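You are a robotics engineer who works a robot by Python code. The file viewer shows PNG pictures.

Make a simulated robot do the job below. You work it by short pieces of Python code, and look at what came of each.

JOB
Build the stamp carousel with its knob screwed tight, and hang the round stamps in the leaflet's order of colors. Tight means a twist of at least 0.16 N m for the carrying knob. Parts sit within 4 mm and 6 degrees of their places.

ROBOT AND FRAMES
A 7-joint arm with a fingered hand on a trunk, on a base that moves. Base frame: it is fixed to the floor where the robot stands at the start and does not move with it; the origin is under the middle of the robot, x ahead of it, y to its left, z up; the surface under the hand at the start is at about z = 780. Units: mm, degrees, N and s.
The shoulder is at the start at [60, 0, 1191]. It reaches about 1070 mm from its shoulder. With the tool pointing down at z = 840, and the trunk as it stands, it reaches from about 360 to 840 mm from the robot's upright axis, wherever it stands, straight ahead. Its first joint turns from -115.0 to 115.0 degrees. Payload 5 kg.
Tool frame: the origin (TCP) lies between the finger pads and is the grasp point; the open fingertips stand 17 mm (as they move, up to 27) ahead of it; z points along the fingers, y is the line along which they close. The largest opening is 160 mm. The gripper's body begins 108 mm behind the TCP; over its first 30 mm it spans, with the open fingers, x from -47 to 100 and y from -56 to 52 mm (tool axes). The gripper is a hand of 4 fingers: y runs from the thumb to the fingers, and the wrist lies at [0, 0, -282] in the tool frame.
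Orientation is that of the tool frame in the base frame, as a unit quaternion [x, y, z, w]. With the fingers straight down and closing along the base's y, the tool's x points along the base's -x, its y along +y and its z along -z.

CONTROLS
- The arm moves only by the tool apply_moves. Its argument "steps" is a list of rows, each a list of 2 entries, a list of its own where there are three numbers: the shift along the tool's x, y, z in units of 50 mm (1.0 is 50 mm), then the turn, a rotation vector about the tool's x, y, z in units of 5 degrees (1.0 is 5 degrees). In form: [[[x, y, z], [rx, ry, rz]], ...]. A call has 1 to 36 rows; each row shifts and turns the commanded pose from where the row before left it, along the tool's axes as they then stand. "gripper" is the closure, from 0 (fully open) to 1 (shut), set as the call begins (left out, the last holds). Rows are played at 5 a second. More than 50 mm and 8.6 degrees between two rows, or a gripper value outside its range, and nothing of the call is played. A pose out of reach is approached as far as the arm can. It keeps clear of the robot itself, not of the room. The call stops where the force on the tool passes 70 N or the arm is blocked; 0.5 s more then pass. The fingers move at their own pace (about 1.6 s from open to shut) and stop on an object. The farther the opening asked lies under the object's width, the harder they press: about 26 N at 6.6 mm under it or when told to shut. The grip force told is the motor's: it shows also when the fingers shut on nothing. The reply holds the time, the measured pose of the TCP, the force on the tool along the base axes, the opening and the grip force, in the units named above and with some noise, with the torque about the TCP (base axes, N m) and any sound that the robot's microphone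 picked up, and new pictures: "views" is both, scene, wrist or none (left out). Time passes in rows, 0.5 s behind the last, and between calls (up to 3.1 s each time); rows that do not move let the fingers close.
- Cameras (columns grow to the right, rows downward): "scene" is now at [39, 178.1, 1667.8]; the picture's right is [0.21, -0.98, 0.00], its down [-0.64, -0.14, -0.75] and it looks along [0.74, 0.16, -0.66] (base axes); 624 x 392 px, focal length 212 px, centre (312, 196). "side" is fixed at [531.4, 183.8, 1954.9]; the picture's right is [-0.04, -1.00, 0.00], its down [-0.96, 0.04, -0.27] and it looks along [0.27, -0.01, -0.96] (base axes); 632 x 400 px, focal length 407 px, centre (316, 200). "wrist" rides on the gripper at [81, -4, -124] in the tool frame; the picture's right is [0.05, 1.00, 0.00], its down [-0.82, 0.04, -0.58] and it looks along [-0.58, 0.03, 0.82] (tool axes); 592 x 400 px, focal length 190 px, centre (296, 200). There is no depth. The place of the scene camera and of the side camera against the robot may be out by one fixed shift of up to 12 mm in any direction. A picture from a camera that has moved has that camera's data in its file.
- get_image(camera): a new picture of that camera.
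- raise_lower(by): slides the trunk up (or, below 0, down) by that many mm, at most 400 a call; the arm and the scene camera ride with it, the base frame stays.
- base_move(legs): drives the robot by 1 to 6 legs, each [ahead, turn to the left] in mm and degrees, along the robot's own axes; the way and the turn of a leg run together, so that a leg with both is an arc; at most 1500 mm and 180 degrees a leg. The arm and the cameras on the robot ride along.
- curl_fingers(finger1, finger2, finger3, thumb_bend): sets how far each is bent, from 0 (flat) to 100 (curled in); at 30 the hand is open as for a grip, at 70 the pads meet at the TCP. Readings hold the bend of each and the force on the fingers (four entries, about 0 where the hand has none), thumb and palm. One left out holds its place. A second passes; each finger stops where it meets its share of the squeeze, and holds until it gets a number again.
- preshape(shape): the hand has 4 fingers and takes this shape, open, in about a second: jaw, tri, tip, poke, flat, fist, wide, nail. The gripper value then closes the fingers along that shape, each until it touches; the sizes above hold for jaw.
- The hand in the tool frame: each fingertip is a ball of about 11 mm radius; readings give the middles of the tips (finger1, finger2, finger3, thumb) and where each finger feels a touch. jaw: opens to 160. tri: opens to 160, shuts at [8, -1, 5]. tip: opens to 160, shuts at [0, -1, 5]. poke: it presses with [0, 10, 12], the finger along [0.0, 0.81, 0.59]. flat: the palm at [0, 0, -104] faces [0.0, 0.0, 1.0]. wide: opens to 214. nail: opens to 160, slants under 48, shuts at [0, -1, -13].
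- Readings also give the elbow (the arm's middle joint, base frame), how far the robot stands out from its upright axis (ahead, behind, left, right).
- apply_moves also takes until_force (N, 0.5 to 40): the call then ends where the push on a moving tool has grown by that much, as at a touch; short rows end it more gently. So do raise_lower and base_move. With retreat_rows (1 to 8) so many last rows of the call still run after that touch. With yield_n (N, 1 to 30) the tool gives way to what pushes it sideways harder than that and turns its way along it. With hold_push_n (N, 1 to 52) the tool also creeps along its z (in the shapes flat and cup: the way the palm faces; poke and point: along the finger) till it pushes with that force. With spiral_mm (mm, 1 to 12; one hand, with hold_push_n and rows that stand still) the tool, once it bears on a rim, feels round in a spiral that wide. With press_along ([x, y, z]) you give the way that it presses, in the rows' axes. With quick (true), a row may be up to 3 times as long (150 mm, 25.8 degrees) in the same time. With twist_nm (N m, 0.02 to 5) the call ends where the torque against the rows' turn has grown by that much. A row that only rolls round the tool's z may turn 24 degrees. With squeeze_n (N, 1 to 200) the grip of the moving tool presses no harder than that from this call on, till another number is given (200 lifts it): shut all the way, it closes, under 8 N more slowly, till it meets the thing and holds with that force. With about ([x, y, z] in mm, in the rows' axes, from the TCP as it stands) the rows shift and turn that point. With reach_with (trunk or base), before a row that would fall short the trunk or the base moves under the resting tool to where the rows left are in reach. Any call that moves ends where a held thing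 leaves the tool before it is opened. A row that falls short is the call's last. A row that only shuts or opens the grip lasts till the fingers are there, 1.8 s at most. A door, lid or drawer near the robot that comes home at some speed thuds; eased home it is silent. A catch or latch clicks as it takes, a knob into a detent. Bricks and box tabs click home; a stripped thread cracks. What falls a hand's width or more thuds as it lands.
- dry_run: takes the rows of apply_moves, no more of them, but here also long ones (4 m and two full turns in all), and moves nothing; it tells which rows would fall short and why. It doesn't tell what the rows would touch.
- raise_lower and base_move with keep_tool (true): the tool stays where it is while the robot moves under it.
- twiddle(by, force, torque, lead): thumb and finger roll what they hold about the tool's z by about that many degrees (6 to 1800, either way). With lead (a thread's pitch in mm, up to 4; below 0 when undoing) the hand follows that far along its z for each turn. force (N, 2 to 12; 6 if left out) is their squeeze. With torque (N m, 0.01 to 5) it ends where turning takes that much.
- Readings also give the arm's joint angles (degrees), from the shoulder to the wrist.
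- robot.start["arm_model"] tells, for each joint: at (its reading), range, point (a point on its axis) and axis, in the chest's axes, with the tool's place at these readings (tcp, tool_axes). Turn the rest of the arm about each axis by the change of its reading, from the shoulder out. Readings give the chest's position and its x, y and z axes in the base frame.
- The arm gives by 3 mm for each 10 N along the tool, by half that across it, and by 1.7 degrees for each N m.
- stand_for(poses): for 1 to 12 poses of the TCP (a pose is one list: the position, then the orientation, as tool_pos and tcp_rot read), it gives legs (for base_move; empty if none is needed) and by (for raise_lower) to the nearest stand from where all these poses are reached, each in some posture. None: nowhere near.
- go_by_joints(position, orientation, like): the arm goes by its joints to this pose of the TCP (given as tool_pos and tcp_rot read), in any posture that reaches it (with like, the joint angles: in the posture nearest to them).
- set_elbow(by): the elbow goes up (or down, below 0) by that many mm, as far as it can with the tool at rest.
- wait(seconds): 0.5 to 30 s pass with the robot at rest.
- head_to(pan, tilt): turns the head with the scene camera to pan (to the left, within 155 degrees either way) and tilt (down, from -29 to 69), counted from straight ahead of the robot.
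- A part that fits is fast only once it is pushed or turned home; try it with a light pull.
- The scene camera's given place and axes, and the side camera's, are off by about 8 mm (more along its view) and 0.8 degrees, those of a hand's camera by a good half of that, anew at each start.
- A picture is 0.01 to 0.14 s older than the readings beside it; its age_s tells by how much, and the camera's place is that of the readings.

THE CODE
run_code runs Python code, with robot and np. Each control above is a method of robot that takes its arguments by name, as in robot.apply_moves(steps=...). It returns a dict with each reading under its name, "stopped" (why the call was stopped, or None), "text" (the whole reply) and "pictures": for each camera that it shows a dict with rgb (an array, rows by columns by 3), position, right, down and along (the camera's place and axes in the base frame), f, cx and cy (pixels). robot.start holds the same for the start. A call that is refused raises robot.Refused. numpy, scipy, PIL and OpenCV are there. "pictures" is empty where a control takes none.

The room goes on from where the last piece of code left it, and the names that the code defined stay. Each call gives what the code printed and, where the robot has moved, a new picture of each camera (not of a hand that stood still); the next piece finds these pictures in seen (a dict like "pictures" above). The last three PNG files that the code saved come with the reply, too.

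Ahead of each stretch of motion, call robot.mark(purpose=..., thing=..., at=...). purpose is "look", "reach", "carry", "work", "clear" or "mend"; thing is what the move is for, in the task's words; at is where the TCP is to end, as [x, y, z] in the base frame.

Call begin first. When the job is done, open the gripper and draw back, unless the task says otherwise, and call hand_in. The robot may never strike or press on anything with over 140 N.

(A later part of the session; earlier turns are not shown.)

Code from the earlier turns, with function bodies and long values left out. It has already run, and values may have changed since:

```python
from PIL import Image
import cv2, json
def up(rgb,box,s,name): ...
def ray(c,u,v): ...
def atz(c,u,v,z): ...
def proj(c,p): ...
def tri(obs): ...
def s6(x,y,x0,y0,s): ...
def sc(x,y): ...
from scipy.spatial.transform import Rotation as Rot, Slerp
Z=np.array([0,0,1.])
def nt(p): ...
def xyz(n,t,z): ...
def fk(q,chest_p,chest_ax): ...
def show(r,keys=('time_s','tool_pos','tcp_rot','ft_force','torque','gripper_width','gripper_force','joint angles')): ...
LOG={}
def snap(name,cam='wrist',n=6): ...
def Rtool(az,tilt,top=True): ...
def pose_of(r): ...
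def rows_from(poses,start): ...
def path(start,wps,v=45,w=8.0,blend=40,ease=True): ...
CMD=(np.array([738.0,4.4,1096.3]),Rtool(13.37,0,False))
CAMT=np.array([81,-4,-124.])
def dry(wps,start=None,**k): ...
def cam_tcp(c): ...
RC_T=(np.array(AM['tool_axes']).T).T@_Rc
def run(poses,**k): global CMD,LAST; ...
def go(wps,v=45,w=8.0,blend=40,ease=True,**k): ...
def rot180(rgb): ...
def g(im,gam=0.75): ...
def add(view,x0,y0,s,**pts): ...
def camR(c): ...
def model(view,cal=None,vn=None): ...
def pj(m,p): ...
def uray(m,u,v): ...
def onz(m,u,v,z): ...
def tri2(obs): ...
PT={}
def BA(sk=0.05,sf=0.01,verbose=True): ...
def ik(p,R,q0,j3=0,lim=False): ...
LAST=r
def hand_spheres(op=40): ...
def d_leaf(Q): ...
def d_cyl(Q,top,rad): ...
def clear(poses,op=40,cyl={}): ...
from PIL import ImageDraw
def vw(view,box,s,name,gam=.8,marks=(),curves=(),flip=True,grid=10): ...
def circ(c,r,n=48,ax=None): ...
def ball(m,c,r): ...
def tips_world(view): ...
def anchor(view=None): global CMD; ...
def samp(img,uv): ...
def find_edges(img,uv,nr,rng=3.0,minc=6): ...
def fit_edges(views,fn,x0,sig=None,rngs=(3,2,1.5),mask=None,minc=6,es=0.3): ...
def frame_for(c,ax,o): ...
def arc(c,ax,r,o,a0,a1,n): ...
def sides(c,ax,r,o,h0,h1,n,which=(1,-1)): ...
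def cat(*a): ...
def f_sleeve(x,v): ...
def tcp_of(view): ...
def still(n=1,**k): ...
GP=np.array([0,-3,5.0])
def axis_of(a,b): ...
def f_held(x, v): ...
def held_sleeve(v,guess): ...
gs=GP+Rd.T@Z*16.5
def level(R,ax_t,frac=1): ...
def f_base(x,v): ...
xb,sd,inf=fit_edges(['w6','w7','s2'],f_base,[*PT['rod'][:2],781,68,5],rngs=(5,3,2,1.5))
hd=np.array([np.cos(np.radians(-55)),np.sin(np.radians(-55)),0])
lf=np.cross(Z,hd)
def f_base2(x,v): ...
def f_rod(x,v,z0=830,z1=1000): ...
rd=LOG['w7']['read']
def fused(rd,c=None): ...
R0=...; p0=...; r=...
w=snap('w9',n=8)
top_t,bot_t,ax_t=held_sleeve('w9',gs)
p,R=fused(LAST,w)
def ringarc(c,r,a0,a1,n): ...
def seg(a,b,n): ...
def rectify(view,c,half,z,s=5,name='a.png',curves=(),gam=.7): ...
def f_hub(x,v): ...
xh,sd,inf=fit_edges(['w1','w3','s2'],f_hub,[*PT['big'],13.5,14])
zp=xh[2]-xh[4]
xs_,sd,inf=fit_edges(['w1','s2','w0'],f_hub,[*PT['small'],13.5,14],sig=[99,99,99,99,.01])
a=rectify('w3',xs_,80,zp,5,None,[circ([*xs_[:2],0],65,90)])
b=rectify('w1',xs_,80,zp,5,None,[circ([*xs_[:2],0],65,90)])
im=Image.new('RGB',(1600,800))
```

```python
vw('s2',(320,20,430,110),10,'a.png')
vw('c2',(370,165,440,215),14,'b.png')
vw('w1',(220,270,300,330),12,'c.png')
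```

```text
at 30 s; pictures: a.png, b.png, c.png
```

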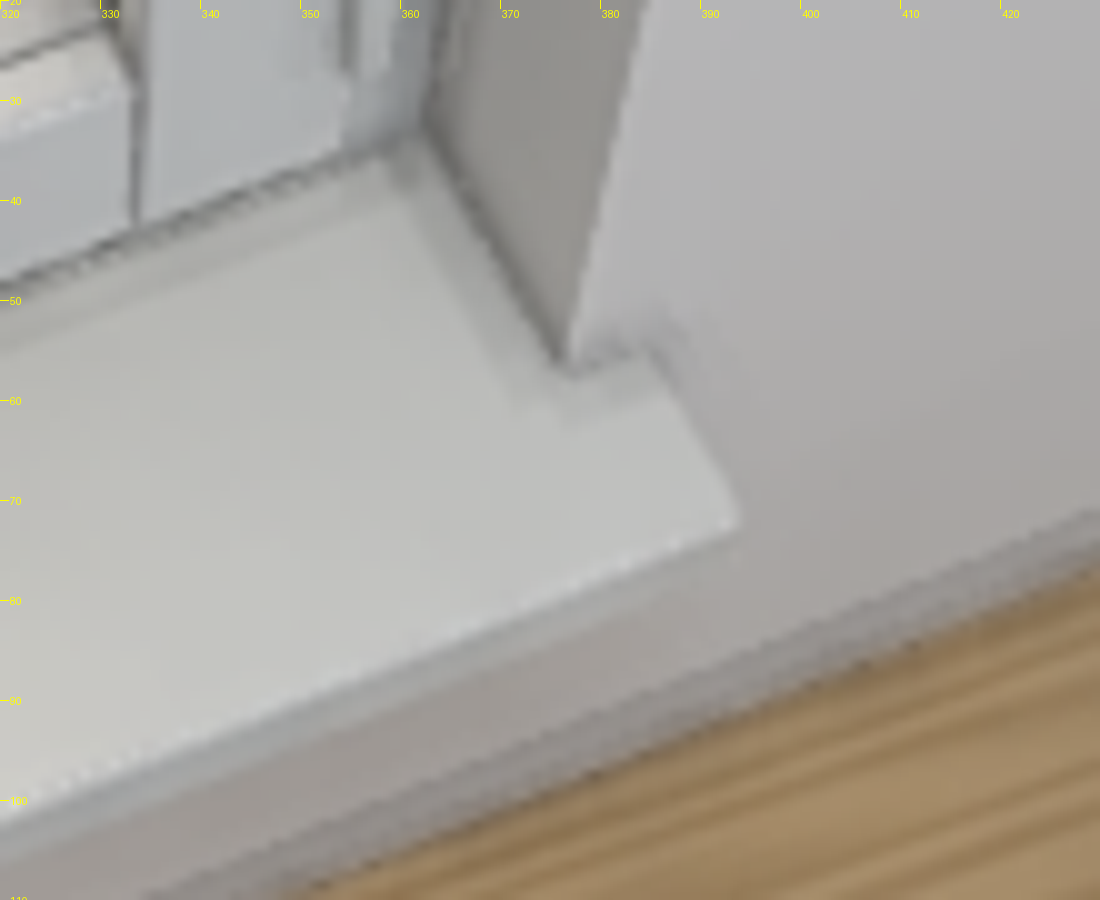

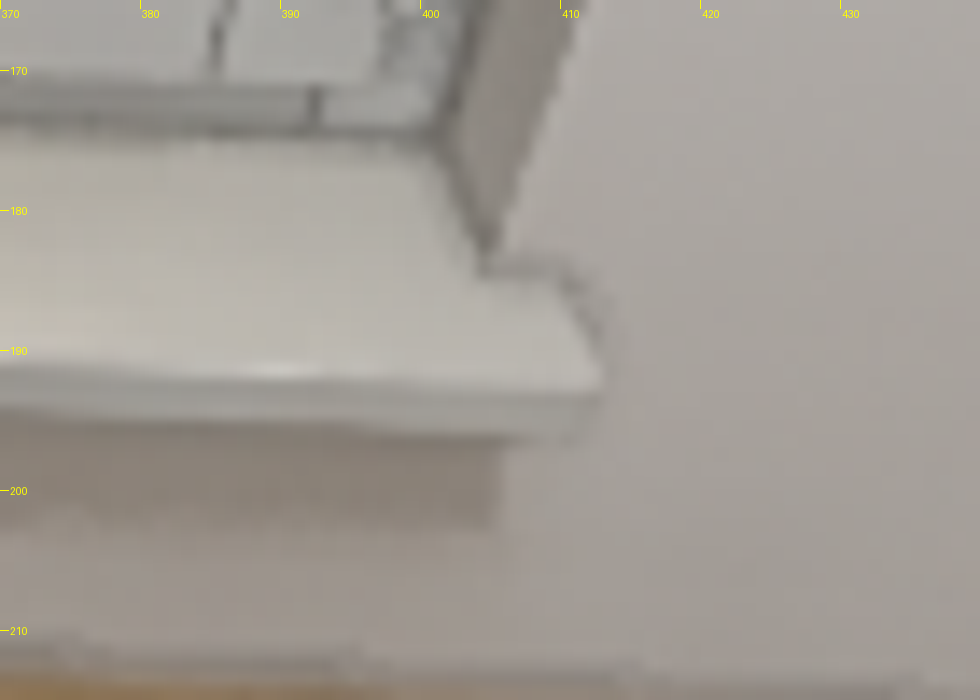

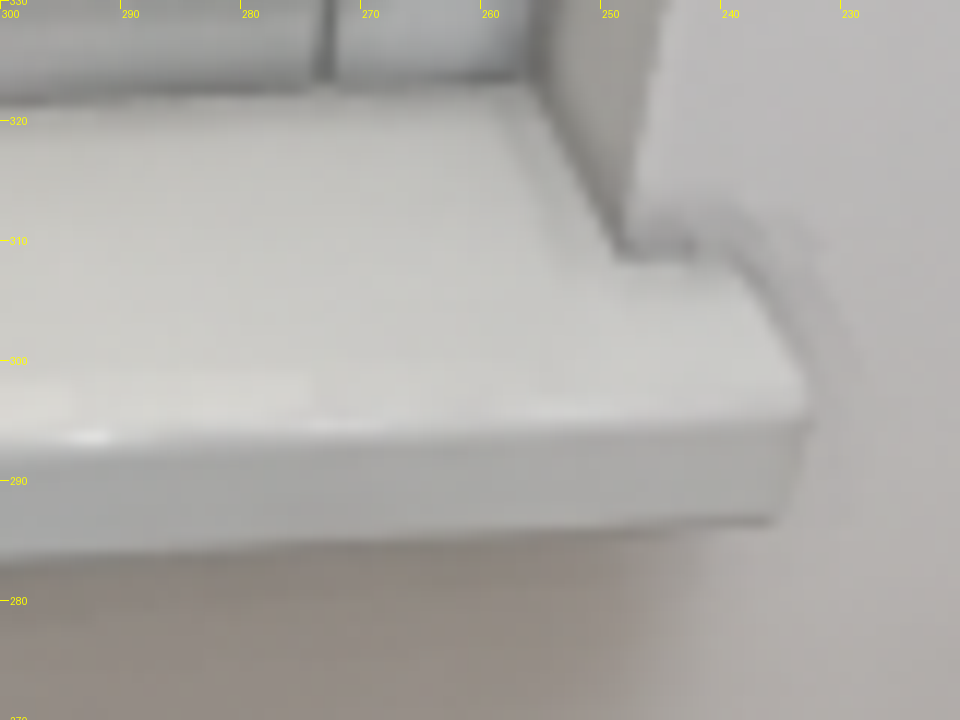

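```python
print('sill',nt(tri2([('s2',394,72.3),('c2',413.2,193),('w1',232.5,295)])),'wall',nt(tri2([('s2',376.7,57.7),('c2',404.6,184.5),('w1',248.4,308.5)])))
def hv(az): return np.array([np.cos(np.radians(az)),np.sin(np.radians(az)),0])
def rollx(R,deg): return R@Rot.from_rotvec([np.radians(deg),0,0]).as_matrix()
Rb=Rtool(-58.5,30,False)
Rb=Rot.from_rotvec(hv(-58.5)*np.radians(3)).as_matrix()@Rb     # thumb side a little lower
for nm,t in(('finger',[0,18,6.4]),('thumb',[0,-23.5,3.2])):print(nm,(Rb@(np.array(t)-GP))[2])
gb=np.array([xh[0],xh[1],xh[2]-xh[4]+12.5])
tb=gb-Rb@GP
preb=tb+Z*38-hv(-58.5)*12
CMD=fused(LAST,LOG['w9'])
p0,R0=CMD
wps=[(p0-hd*55+Z*20,R0),(np.array([930,-40,915.]),Rb),(preb,Rb)]
ps=[CMD]+path(CMD,wps,v=42)
print(clear(ps,45,{'brass':(PT['brass'],13),'knob':([985,-55,828],18),'disc':([xh[0],xh[1],806],93)}))
robot.mark(purpose='clear',thing='dark sleeve',at=(p0-hd*55+Z*20).round().tolist())
r=run(ps[:4],gripper=0.72)
robot.mark(purpose='reach',thing='big disc',at=tb.round().tolist())
r=run(ps[4:])
print(r['fingertips'],r['bend'])
w=snap('w10',n=10)
up(rot180(g(w['rgb'],.85)),(0,0,592,400),2.6,'a.png')
```

```text
sill [1051.882 -451.553  974.055] wall [1107.204 -422.913  982.272]
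finger -0.11171888339183478
thumb 0.48382227994006455
{'rod': (14, 0, 1), 'disc': (38, 11, 1)}
err [-2.4  0.8 -2.2] 0.18 stopped: None | time_s=32.6 tool_pos=[1008.7, -168.4, 894.8] tcp_rot=[0.448, 0.848, -0.125, 0.255] ft_force=[-0.2, -0.2, -0.3] torque=[0.02, -0.01, 0.03] gripper_width=45.5 gripper_force=0.1 joint angles=[13.7, 58.0, 12.0, 74.8, -73.2, 53.0, -1.2]
   extra {"joints allow a turn about the tool's z of": [180.0, -170.0]}
err [ 0.8 -0.2 -0.9] 0.13 stopped: None | time_s=34.7 tool_pos=[856.6, 75.0, 859.5] tcp_rot=[0.478, 0.839, -0.105, 0.239] ft_force=[0.2, -0.2, 0.2] torque=[-0.03, 0.0, 0.0] gripper_width=45.5 gripper_force=0.0 joint angles=[-7.1, 54.0, 15.2, 89.9, -75.4, 59.6, 27.2]
   extra {"joints allow a turn about the tool's z of": [150.0, -200.0]}
[[29.4, 123.9, -15.1], [0.2, 32.8, 5.8], [-29.5, 124.8, -14.8], [-0.3, -35.2, 4.3]] [2.0, 59.0, 2.0, 59.0]
at 35 s; pictures: scene, wrist, side, a.png
```

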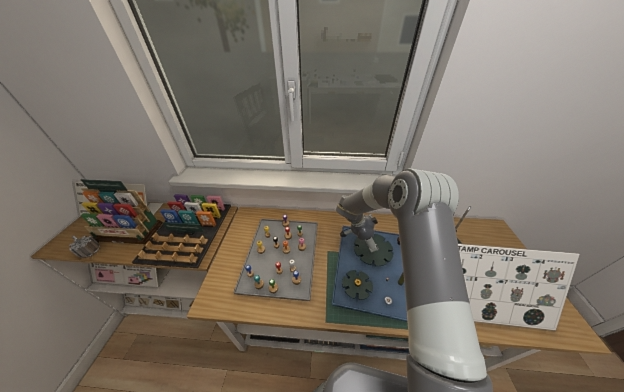

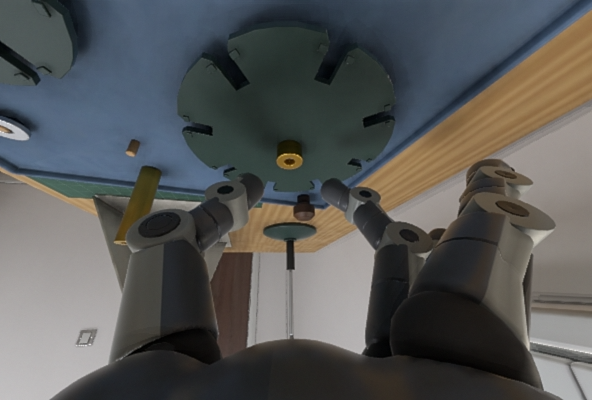

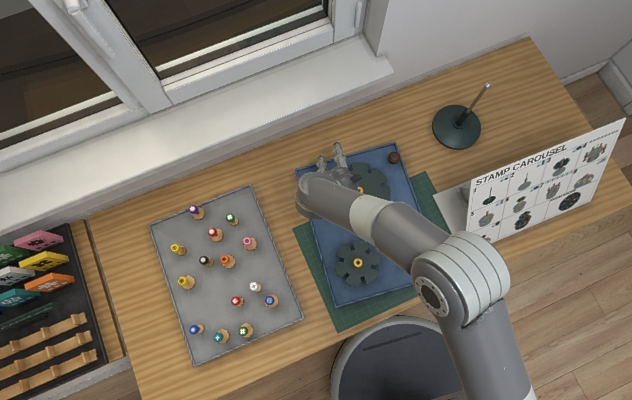

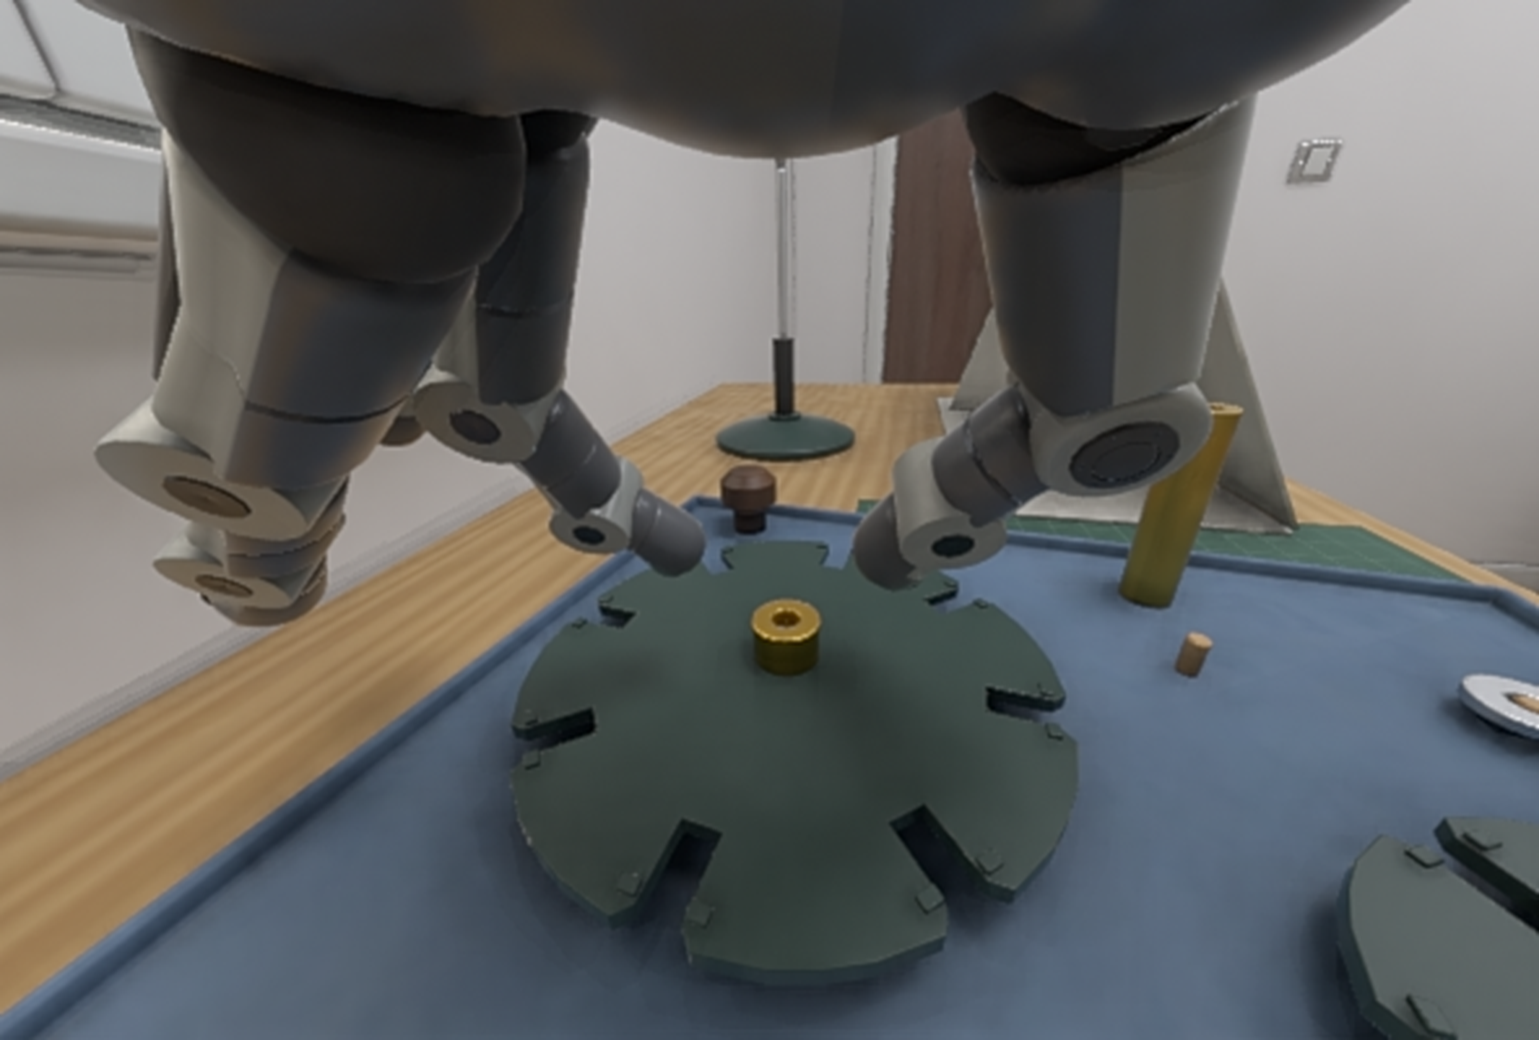

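```python
def fuse_view(name):
    c=LOG[name]
    if 'raw' not in c: c['raw']={k:np.array(c[k]) for k in('position','right','down','along')}
    rd=c.get('read',robot.start);p,R=fused(rd,c['raw']);Rc=R@RC_T
    c['position']=p+R@CAMT;c['right'],c['down'],c['along']=Rc[:,0],Rc[:,1],Rc[:,2]
for k in LOG:
    if k[0]=='w':fuse_view(k)
_snap=snap
def snap(name,cam='wrist',n=8):
    c=_snap(name,cam,n)
    if cam=='wrist':fuse_view(name)
    return c
add('w10',592,400,-2.6,big=(786,618),btBR=(694,495),matBR=(859,499),tabBR=(720,383),footBR=(936,398),lfBL=(1296,532),brass=(1219,408))
BA(sk=1e-4,sf=1e-4)
for k in('big','rod','brass','small'):print(k,PT[k])
DB=dict(n=8,R=92.5,r0=69.5,w=11.,hub=15.1,hr=12.15,th=4.5)
DS=dict(n=6,R=63.5,r0=39.5,w=11.,hub=15.1,hr=12.15,th=4.5)
def disc_edges(x,D,o,hub=True,rim=True,slots=None):
    """x: centre of plate top (3), lean (2), spin; only edges of the top face"""
    c=np.array(x[:3]);Rm=Rot.from_rotvec(np.radians([x[3],x[4],0])).as_matrix();parts=[]
    for k in range(D['n']):
        if slots is not None and k not in slots: continue
        a=x[5]+360/D['n']*k;e=hv(a);t=hv(a+90);h=D['w']/2
        for s_ in(1,-1):parts.append(seg(e*(D['r0']+2)+s_*h*t,e*(D['R']-11)+s_*h*t,5))
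        parts.append(seg(e*D['r0']-t*(h-2),e*D['r0']+t*(h-2),3))
        da=np.degrees(13/D['R'])
        if rim:parts.append(ringarc(np.zeros(3),D['R'],a+da,a+360/D['n']-da,8))
    if hub:parts.append(ringarc(Z*D['hub'],D['hr'],0,345,24))
    Pw,Tw=cat(*parts);return c+Pw@Rm.T,Tw@Rm.T
def finger_mask(v,uv):
    if v[0]!='w':return np.ones(len(uv),bool)
    m=model(v);p,R=tcp_of(v);rd=LOG[v].get('read',robot.start);ft=np.array(rd['fingertips']);ok=uv[:,1]<335
    for i,t in enumerate(ft):
        s_=-1 if i==3 else 1
        chain=[t,t+[0,s_*24,-15] if i in(1,3) else t+[0,3,-22],np.array([t[0],s_*max(abs(t[1])*.45+48,60),-50]),np.array([t[0],s_*52,-95])]
        for a,b in zip(chain[:-1],chain[1:]):
            for f_ in np.linspace(0,1,5):
                q=p+R@(a+(b-a)*f_);dep=(q-m[0])@m[1][:,2];c=pj(m,q);rr=(13.5 if (a is t and f_<.3) else 18)*190/dep*(1+.5*np.sum((c-[296,200])**2)/190**2)
                ok&=np.linalg.norm(uv-c,axis=1)>rr
    return ok
def fd(x,v):
    D=dict(DB,R=x[6],r0=x[7],w=x[8],hub=x[9],hr=x[10]);return disc_edges(x,D,model(v)[0])
x,sd,inf=fit_edges(['w10','w3','w1','s2'],fd,[*PT['big'][:2],805.4,0,0,16.5,92.5,69.5,11,15.1,12.15],mask=finger_mask,rngs=(3,2,1.5,1.2));print(x,sd,inf['n'],inf['med'],inf['inl'])
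xD=x.copy()
m=model('w10');vw('w10',(165,10,410,200),6,'a.png',gam=.6,curves=[pj(m,fd(x,'w10')[0])])
```

```text
cost 91.16217017050246
w [-0.309 -0.199  0.008  2.874 -1.086  1.144  0.     0.   ] +- [0.099 0.105 0.083 1.046 1.597 1.049 0.    0.   ]
s [-0.375 -0.278  0.187 -9.145  4.858  9.665 -0.     0.   ] +- [0.189 0.187 0.154 3.164 3.08  2.233 0.    0.   ]
c [  0.099  -0.828  -0.045 -10.784   2.625  -3.108   0.     -0.   ] +- [0.156 0.158 0.123 2.511 2.849 2.121 0.    0.   ]
c0 rms 0.23 [-0.04 -0.02 -0.02 -0.02 -0.06 -0.04] []
c2 rms 0.24 [ 0.05 -0.    0.02 -0.03  0.08  0.03] []
s2 rms 0.18 [-0.01 -0.01  0.   -0.04  0.02  0.04] []
w0 rms 0.27 [-0.1   0.01  0.04 -0.35 -0.37 -0.17] []
w1 rms 0.24 [ 0.02 -0.01  0.02  0.25  0.17 -0.02] [('lfBL', [0.2, 1.1])]
w10 rms 0.34 [-0.03 -0.08 -0.08  0.11  0.2   1.79] [('brass', [1.0, 0.3])]
w2 rms 0.04 [ 0.   -0.05 -0.02 -0.06  0.07  0.11] []
w3 rms 0.34 [-0.04 -0.    0.02 -0.33 -0.31 -0.61] [('btFR', [0.2, -1.1])]
w4 rms 0.17 [ 0.06 -0.01  0.03  0.34  0.39  0.21] []
w6 rms 0.17 [ 0.04  0.12  0.04  0.21 -0.33 -0.53] []
w7 rms 0.14 [ 0.03  0.02 -0.04 -0.09  0.13 -0.15] []
big [862.048  62.783 821.88 ]
rod [1065.199 -255.772 1039.22 ]
brass [748.305 -82.36  879.692]
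small [656.428  79.129 820.813]
[862.173  62.857 805.544   0.057   0.124  13.923  93.485  68.171  11.328  15.992  12.217] [0.062 0.045 0.068 0.05  0.05  0.035 0.064 0.08  0.068 0.091 0.062] 653 0.1780626695467401 0.9494640122511485
at 35 s; pictures: a.png
```

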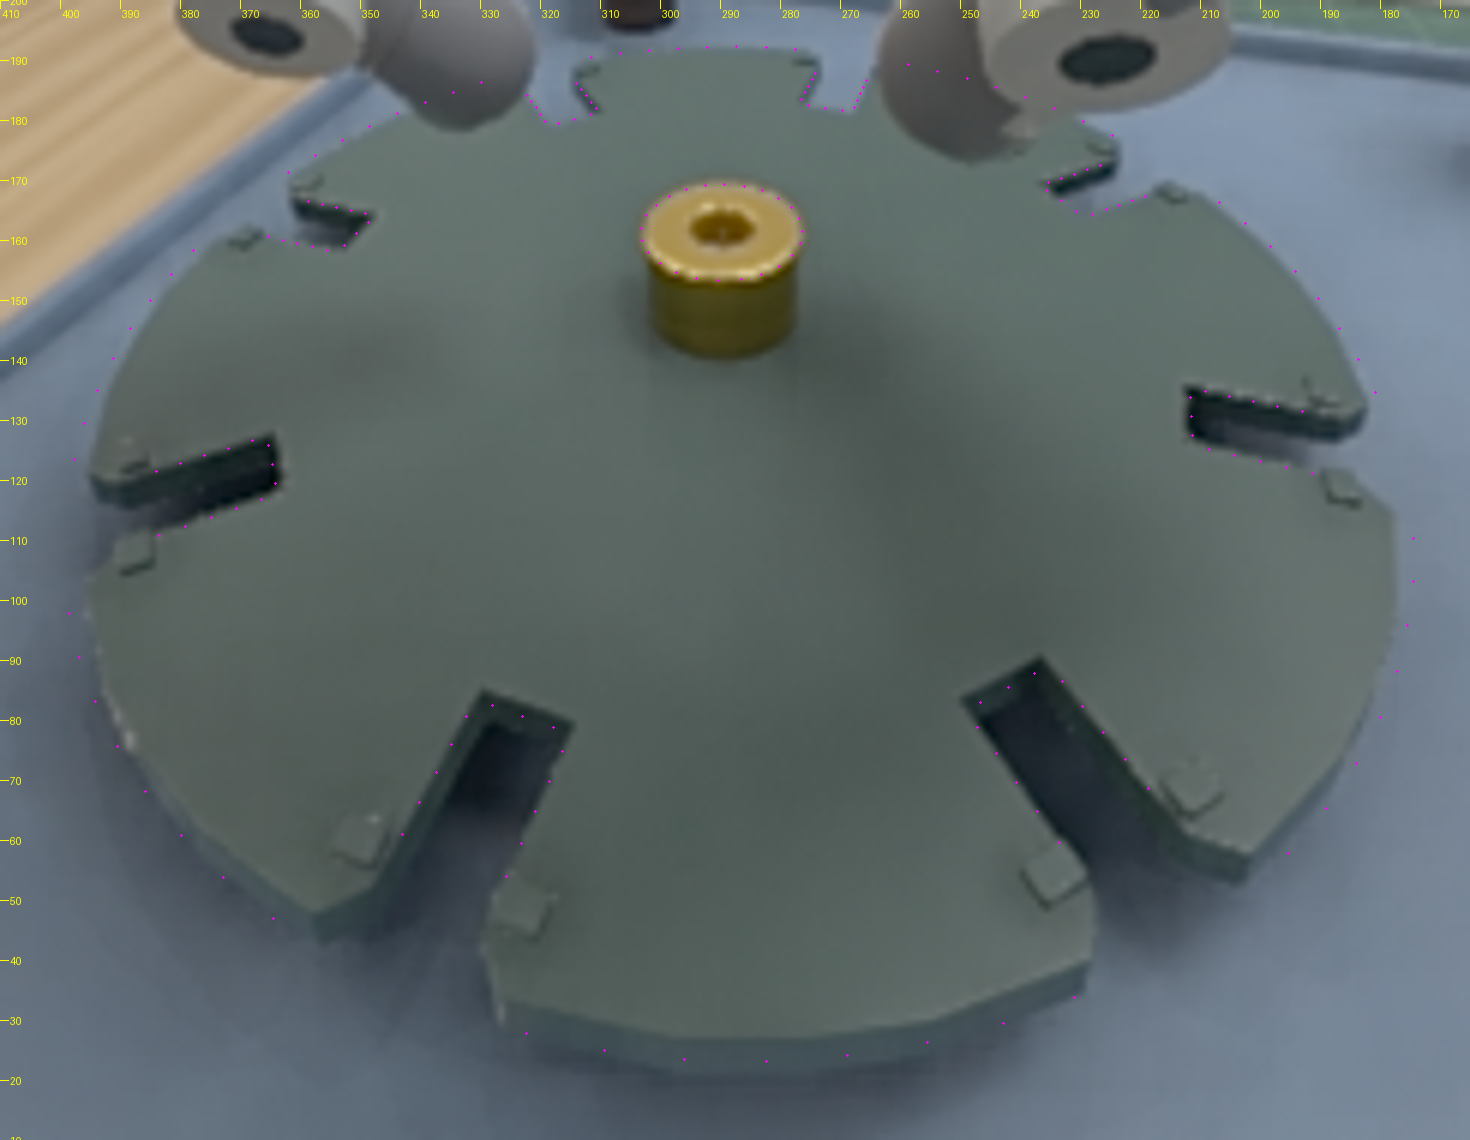

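```python
def px(box,s,x,y): return box[2]-x/s,box[3]-y/s
bx=(165,10,410,200);m=model('w10')
for z in (805.5,807):
  print(z)
  c=onz(m,*px(bx,6,722,229),821.7);print('hub',c)
  for nm,(x_,y_) in dict(a=(483,689),b=(574,722),c=(960,698),d=(1041,656),e=(274,434),f=(283,487),g=(1184,386),h=(1189,437),m1=(312,913),m2=(497,995),m3=(1090,959),m4=(1241,855),v1=(672,1036),v2=(806,1037),v3=(928,1018),c1=(482,945),c2=(1097,905),far=(735,47)).items():
    q=onz(m,*px(bx,6,x_,y_),z)-c;print(nm,round(np.hypot(*q[:2]),1),round(np.degrees(np.arctan2(q[1],q[0])),1),end=' | ')
  print()
def disc_edges(x,D,o,hub=True,rim=True,slots=None):
    c=np.array(x[:3]);Rm=Rot.from_rotvec(np.radians([x[3],x[4],0])).as_matrix();parts=[];ol=Rm.T@(o-c)
    def wall(pt,nrm,both=True):
        # top edge always; for a wall that faces the camera also its lower edge
        parts.append(pt)
        if both and (ol-pt[0].mean(0))@nrm>0.25*np.linalg.norm(ol-pt[0].mean(0)):parts.append((pt[0]-Z*D['th'],pt[1]))
    for k in range(D['n']):
        if slots is not None and k not in slots: continue
        a=x[5]+360/D['n']*k;e=hv(a);t=hv(a+90);h=D['w']/2
        for s_ in(1,-1):wall(seg(e*(D['r0']+3)+s_*h*t,e*(D['R']-12)+s_*h*t,5),-s_*t,False)
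        wall(seg(e*D['r0']-t*(h-2),e*D['r0']+t*(h-2),3),e,False)
        da=np.degrees(17/D['R'])
        if rim:
            am=a+180/D['n'];pt=ringarc(np.zeros(3),D['R'],a+da,a+360/D['n']-da,8);f_=(ol-hv(am)*D['R'])@hv(am)/np.linalg.norm(ol-hv(am)*D['R'])
            parts.append((pt[0]-Z*D['th']*(k in D.get('low',())),pt[1]))
    if hub:parts.append(ringarc(Z*D['hub'],D['hr'],0,345,24))
    Pw,Tw=cat(*parts);return c+Pw@Rm.T,Tw@Rm.T
```

```text
805.5
hub [862.166  62.899 821.7  ]
a 67.0 99.1 | b 67.0 108.5 | c 66.9 144.5 | d 67.0 153.9 | e 67.5 54.2 | f 67.5 62.9 | g 67.6 -160.9 | h 67.8 -169.4 | m1 91.5 97.7 | m2 91.3 109.7 | m3 91.4 142.9 | m4 91.1 154.6 | v1 91.9 119.5 | v2 91.9 126.5 | v3 91.7 133.1 | c1 88.2 107.9 | c2 88.2 145.0 | far 93.2 -59.5 | 
807
hub [862.166  62.899 821.7  ]
a 67.8 99.8 | b 67.9 108.9 | c 67.7 143.9 | d 67.7 153.1 | e 67.3 55.6 | f 67.6 64.2 | g 67.2 -162.4 | h 67.7 -170.8 | m1 92.0 98.2 | m2 91.9 110.0 | m3 92.0 142.5 | m4 91.5 154.0 | v1 92.5 119.5 | v2 92.5 126.4 | v3 92.4 132.9 | c1 88.8 108.2 | c2 88.7 144.5 | far 90.2 -59.6 |
at 35 s; pictures: none, as the robot has not moved
```

```python
DB.update(R=92.1,r0=67.4,w=10.9,hub=15.5,hr=12.2,th=4.)
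def rel(view,p_t,R_t):
    """command that takes the fitted TCP pose of a view to (p_t,R_t)"""
    p,R=tcp_of(view);return CMD[0]+(p_t-p),R_t@R.T@CMD[1]
gb=np.array([862.15,62.9,818.3]);tb=gb-Rb@GP
print(tcp_of('w10')[0],CMD[0],np.degrees(Rot.from_matrix(tcp_of('w10')[1]@CMD[1].T).as_rotvec()))
tc,_=rel('w10',tb,Rb);print(tb,tc)
tc=(tc+tb)/2
r=go([(tc+Z*12,Rb),(tc,Rb)],v=8,blend=8,until_force=3)
w=snap('w11',n=10);m=model('w11')
x,sd,inf=fit_edges(['w11'],lambda x,v:disc_edges(x,DB,model(v)[0]),[862.15,62.9,806.2,0,0,13.9],sig=[9,9,9,.15,.15,2],mask=finger_mask,rngs=(3,1.5,1.2));print(x,sd,inf['n'],inf['med'],inf['inl'])
p,R=tcp_of('w11');d=p+R@GP-x[:3];print('G rel plate centre: ahead',d@hv(-58.5),'left',d@hv(31.5),'up',d[2])
vw('w11',(150,40,430,230),5.5,'a.png',gam=.6,curves=[pj(m,disc_edges(x,DB,m[0])[0])])
```

```text
[857.503  73.519 859.642] [855.832  75.204 860.414] [-0.049  0.109 -0.014]
[863.205  66.479 822.781] [861.534  68.164 823.553]
!! stopped/short: stopped in row 6: the force on the tool changed by as much as was asked; the commanded pose now lies on the row's line, as far along as the tool got err [-0.369 -0.121  4.133] 0.1996658729270253
stopped: stopped in row 6: the force on the tool changed by as much as was asked; the commanded pose now lies on the row's line, as far along as the tool got | time_s=37.0 tool_pos=[862.0, 67.2, 827.3] tcp_rot=[0.477, 0.84, -0.103, 0.238] ft_force=[-0.1, 1.2, 1.2] torque=[-0.02, 0.05, -0.03] gripper_width=45.8 gripper_force=0.2 joint angles=[-6.4, 57.8, 14.8, 88.5, -77.3, 57.6, 29.5]
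   extra {'touch': [None, None, None, [7.9, -40.4, 18.0]], "joints allow a turn about the tool's z of": [230.0, -200.0], 'stopped in row 6': "the force on the tool changed by as much as was asked; the commanded pose now lies on the row's line, as far along as the tool got"}
[861.538  63.964 806.538  -0.15    0.071  13.704] [0.05  0.058 0.056 0.055 0.054 0.051] 132 0.2038302620730778 0.9166666666666666
G rel plate centre: ahead 0.041731083312003675 left -1.312846089729701 up 16.362573846347686
at 37 s; pictures: scene, wrist, side, a.png
```

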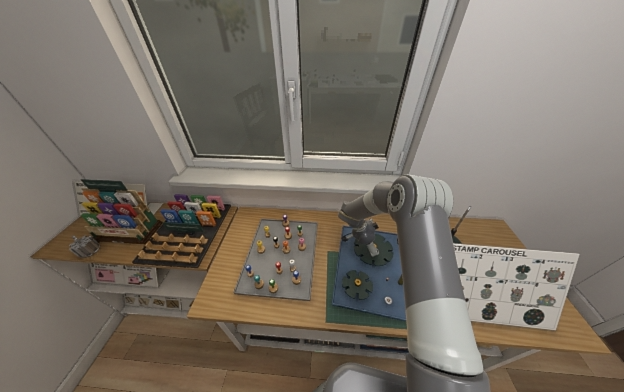

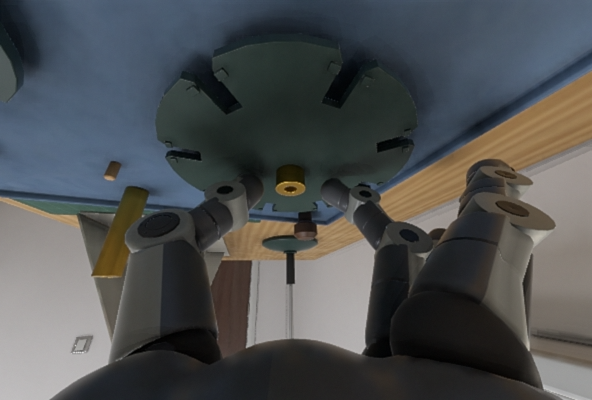

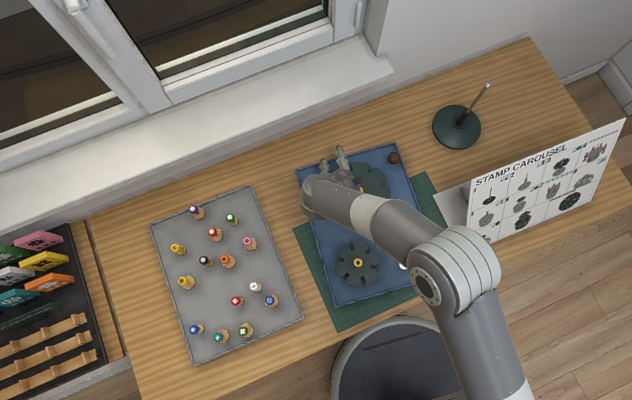

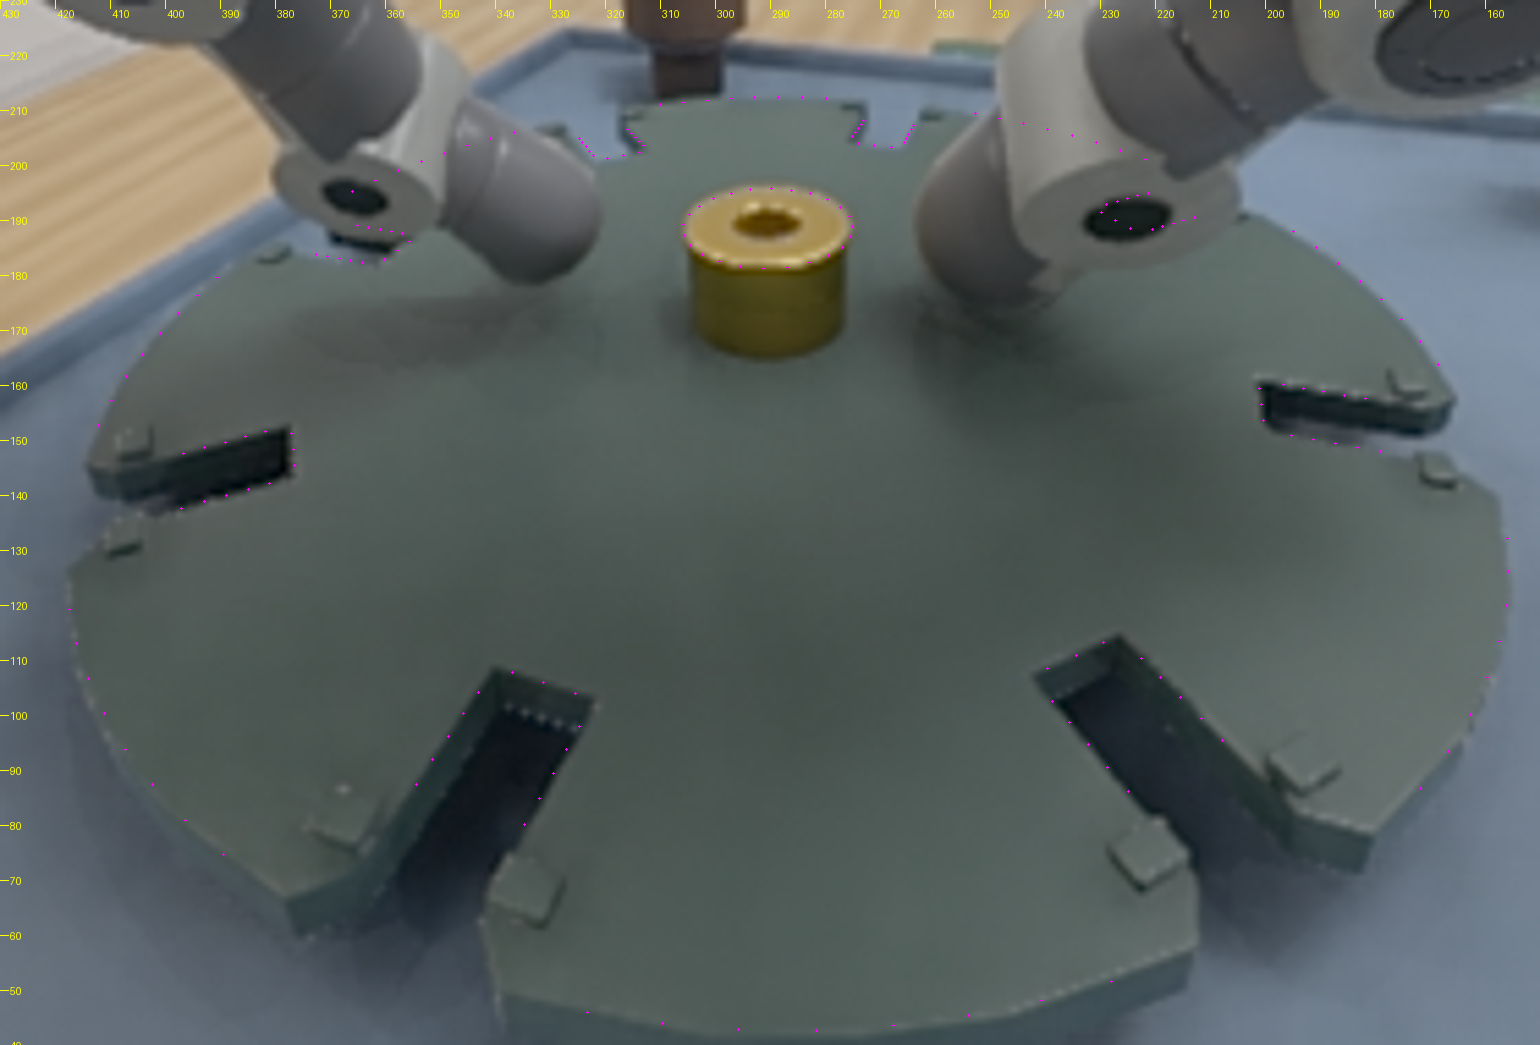

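```python
CMD=fused(LAST,LOG['w11']['raw'])
p0,R0=CMD
# finger side a little lower, about the thumb's tip
Rn=Rot.from_rotvec(-hv(-58.5)*np.radians(3)).as_matrix()@R0
th=np.array([0,-25,4.]);p1=p0+R0@th-Rn@th+hv(31.5)*1.0
r=run([((p0+p1)/2+Z*.3,Rot.from_matrix([R0,Rn]).mean().as_matrix()),(p1+Z*.3,Rn),(p1,Rn)]+[(p1-Z*d,Rn) for d in(.8,1.6,2.4,3.2)],gripper=0.82,until_force=2)
print(r['fingertips'])
w=snap('w12',n=8);m=model('w12')
x,sd,inf=fit_edges(['w12'],lambda x,v:disc_edges(x,DB,model(v)[0]),x,sig=[9,9,9,1,1,2],mask=finger_mask,rngs=(3,1.5,1.2));print(x,sd,inf['n'],inf['med'],inf['inl'])
p,R=tcp_of('w12')
for t in(r['fingertips'][1],r['fingertips'][3]):
    d=p+R@t-x[:3];print('tip rel plate centre: ahead',d@hv(-58.5),'left',d@hv(31.5),'up',d[2])
vw('w12',(220,140,360,230),9,'a.png',gam=.6)
```

```text
!! stopped/short: stopped in row 3: the force on the tool changed by as much as was asked; the commanded pose now lies on the row's line, as far along as the tool got err [-0.136  0.748  2.42 ] 0.3251093090174865
stopped: stopped in row 3: the force on the tool changed by as much as was asked; the commanded pose now lies on the row's line, as far along as the tool got | time_s=38.2 tool_pos=[862.4, 68.2, 825.3] tcp_rot=[0.471, 0.843, -0.125, 0.227] ft_force=[0.6, -1.0, 0.6] torque=[-0.07, 0.03, 0.06] gripper_width=26.7 gripper_force=10.8 joint angles=[-6.7, 59.4, 15.0, 85.4, -75.7, 61.2, 24.3]
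   extra {'touch': [None, [-1.3, 9.1, 3.9], None, [1.3, -14.3, 4.1]], "joints allow a turn about the tool's z of": [230.0, -190.0], 'stopped in row 3': "the force on the tool changed by as much as was asked; the commanded pose now lies on the row's line, as far along as the tool got"}
[[29.0, 117.4, -9.4], [0.3, 17.9, 3.7], [-30.4, 116.7, -8.0], [0.1, -23.7, 3.0]]
[861.019  63.938 806.627  -0.173  -0.028  13.845] [0.06  0.062 0.058 0.062 0.068 0.061] 109 0.21784301866931646 0.908256880733945
tip rel plate centre: ahead -0.7593437555289474 left 20.07918157141319 up 15.038543440323224
tip rel plate centre: ahead -0.9043404604809494 left -21.521581335117965 up 15.706015199299372
at 38 s; pictures: scene, wrist, side, a.png
```

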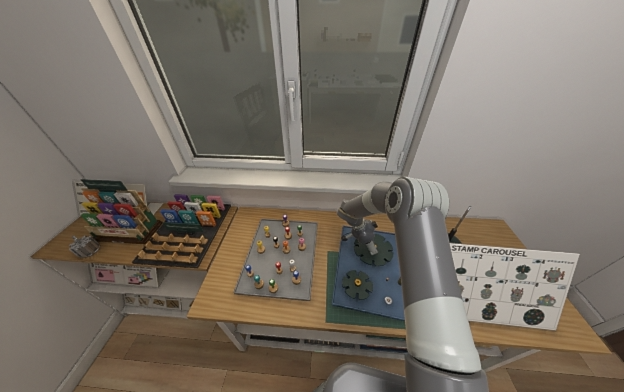

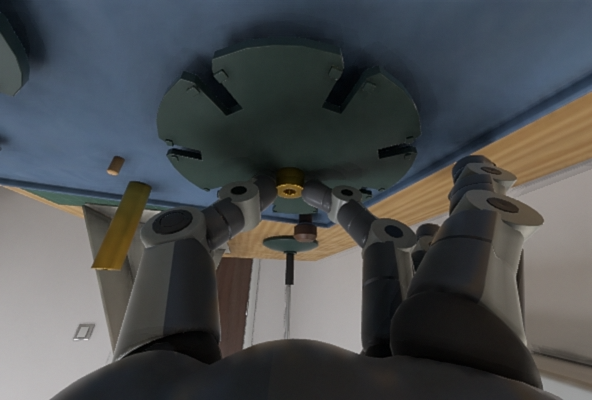

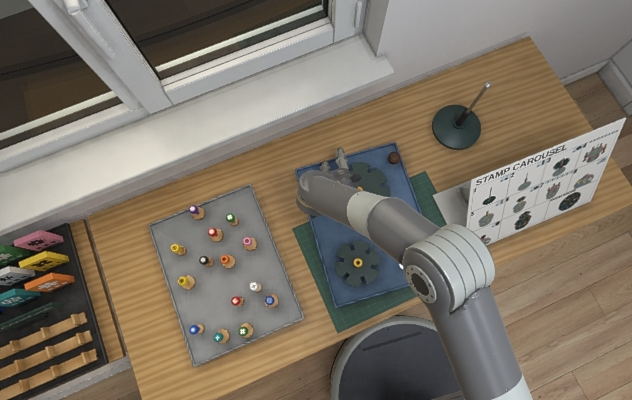

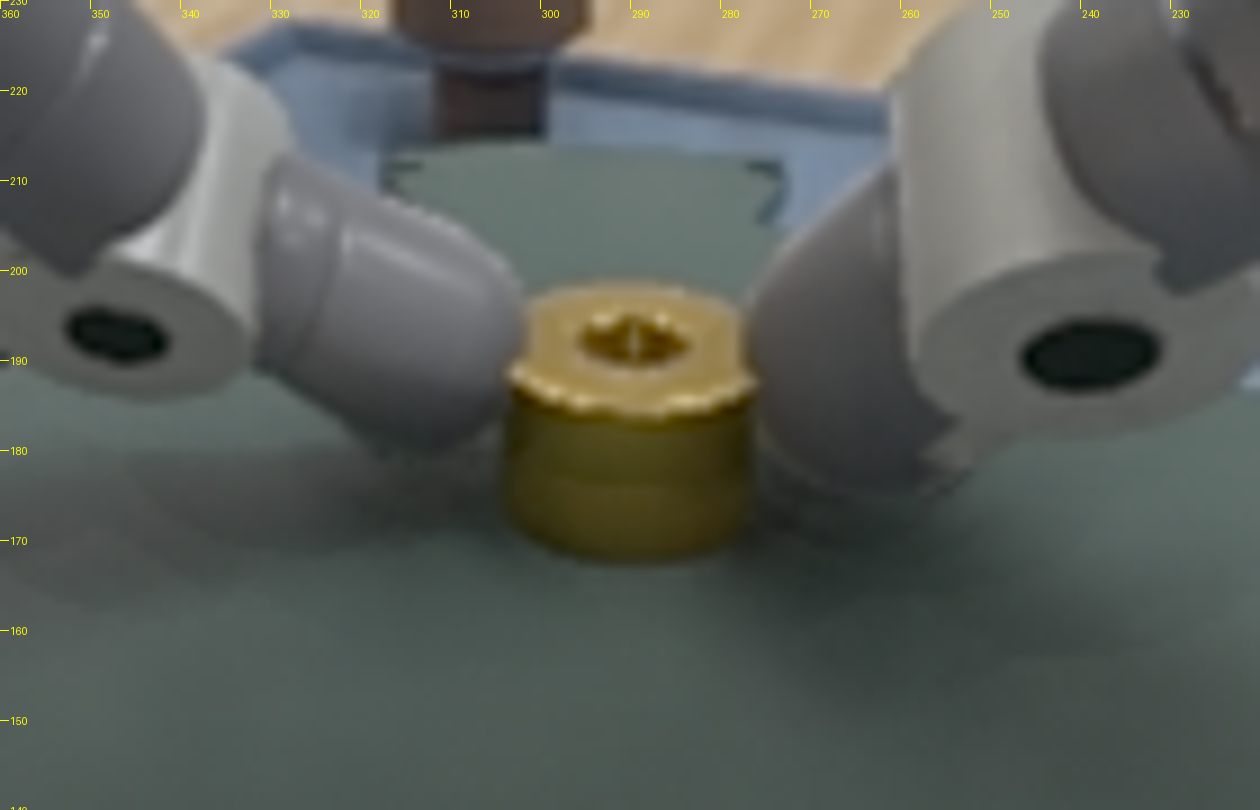

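```python
def held_disc(v,D,x0,sig=(20,20,20,3,3,3),rngs=(4,2,1.5,1.2),**k):
    x,sd,inf=fit_edges([v],lambda x,v:disc_edges(x,D,model(v)[0],**k),x0,sig=sig,mask=finger_mask,rngs=rngs)
    p,R=tcp_of(v);ax=axis_of(x[3],x[4]);top=x[:3]+ax*D['hub']
    ft=np.array(LOG[v]['read']['fingertips'])
    print(v,'disc',x.round(2),'hub top(tool)',(R.T@(top-p)).round(2),'tips over hub top',[round(float((p+R@ft[i]-top)@ax),2) for i in(1,3)],inf['n'],round(inf['med'],2),round(inf['inl'],2))
    return x,R.T@(x[:3]-p),R.T@ax
xd,c_t,ax_t=held_disc('w12',DB,x)
CMD=fused(LAST,LOG['w12']['raw']);p0,R0=CMD
robot.mark(purpose='carry',thing='big disc onto the rod',at=[1066,-252,923])
r=run([(p0,R0),(p0,R0)]+[(p0+Z*d,R0) for d in(2,5,9,12,12,12)],gripper=1.0,squeeze_n=20)
print(r['fingertips'],r['finger forces'])
w=snap('w13',n=8);m=model('w13');p,R=tcp_of('w13')
xd,c_t,ax_t=held_disc('w13',DB,[*(p+R@c_t),*xd[3:]])
vw('w13',(150,20,430,230),5,'a.png',gam=.6,curves=[pj(m,disc_edges(xd,DB,m[0])[0])])
```

```text
w12 disc [861.02  63.94 806.63  -0.18  -0.03  13.85] hub top(tool) [-0.55 -2.16  3.63] tips over hub top [-0.44, 0.18] 109 0.22 0.91
err [ 2.3  1.8 -0.7] 0.07 stopped: None | time_s=40.2 tool_pos=[864.0, 68.9, 836.3] tcp_rot=[0.472, 0.843, -0.126, 0.226] ft_force=[-0.5, -0.8, -4.7] torque=[0.02, 0.01, -0.03] gripper_width=21.1 gripper_force=20.1 joint angles=[-6.6, 58.1, 15.2, 85.7, -75.1, 61.9, 23.1]
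   extra {'mean force': [-0.72, -0.23, -4.55], 'touch': [None, [0.4, 9.4, 5.0], None, [1.5, -12.4, 4.4]], "joints allow a turn about the tool's z of": [230.0, -190.0]}
[[29.0, 96.1, 3.9], [-0.3, 15.7, 5.7], [-30.0, 95.5, 4.8], [0.1, -22.6, 3.7]] [0.0, 14.4, 0.0, 0.1, 15.0, 0.0]
w13 disc [862.46  65.22 816.52   0.17   2.36  11.93] hub top(tool) [-0.01 -2.02  5.4 ] tips over hub top [0.5, 0.7] 101 0.26 0.91
at 40 s; pictures: scene, wrist, side, a.png
```

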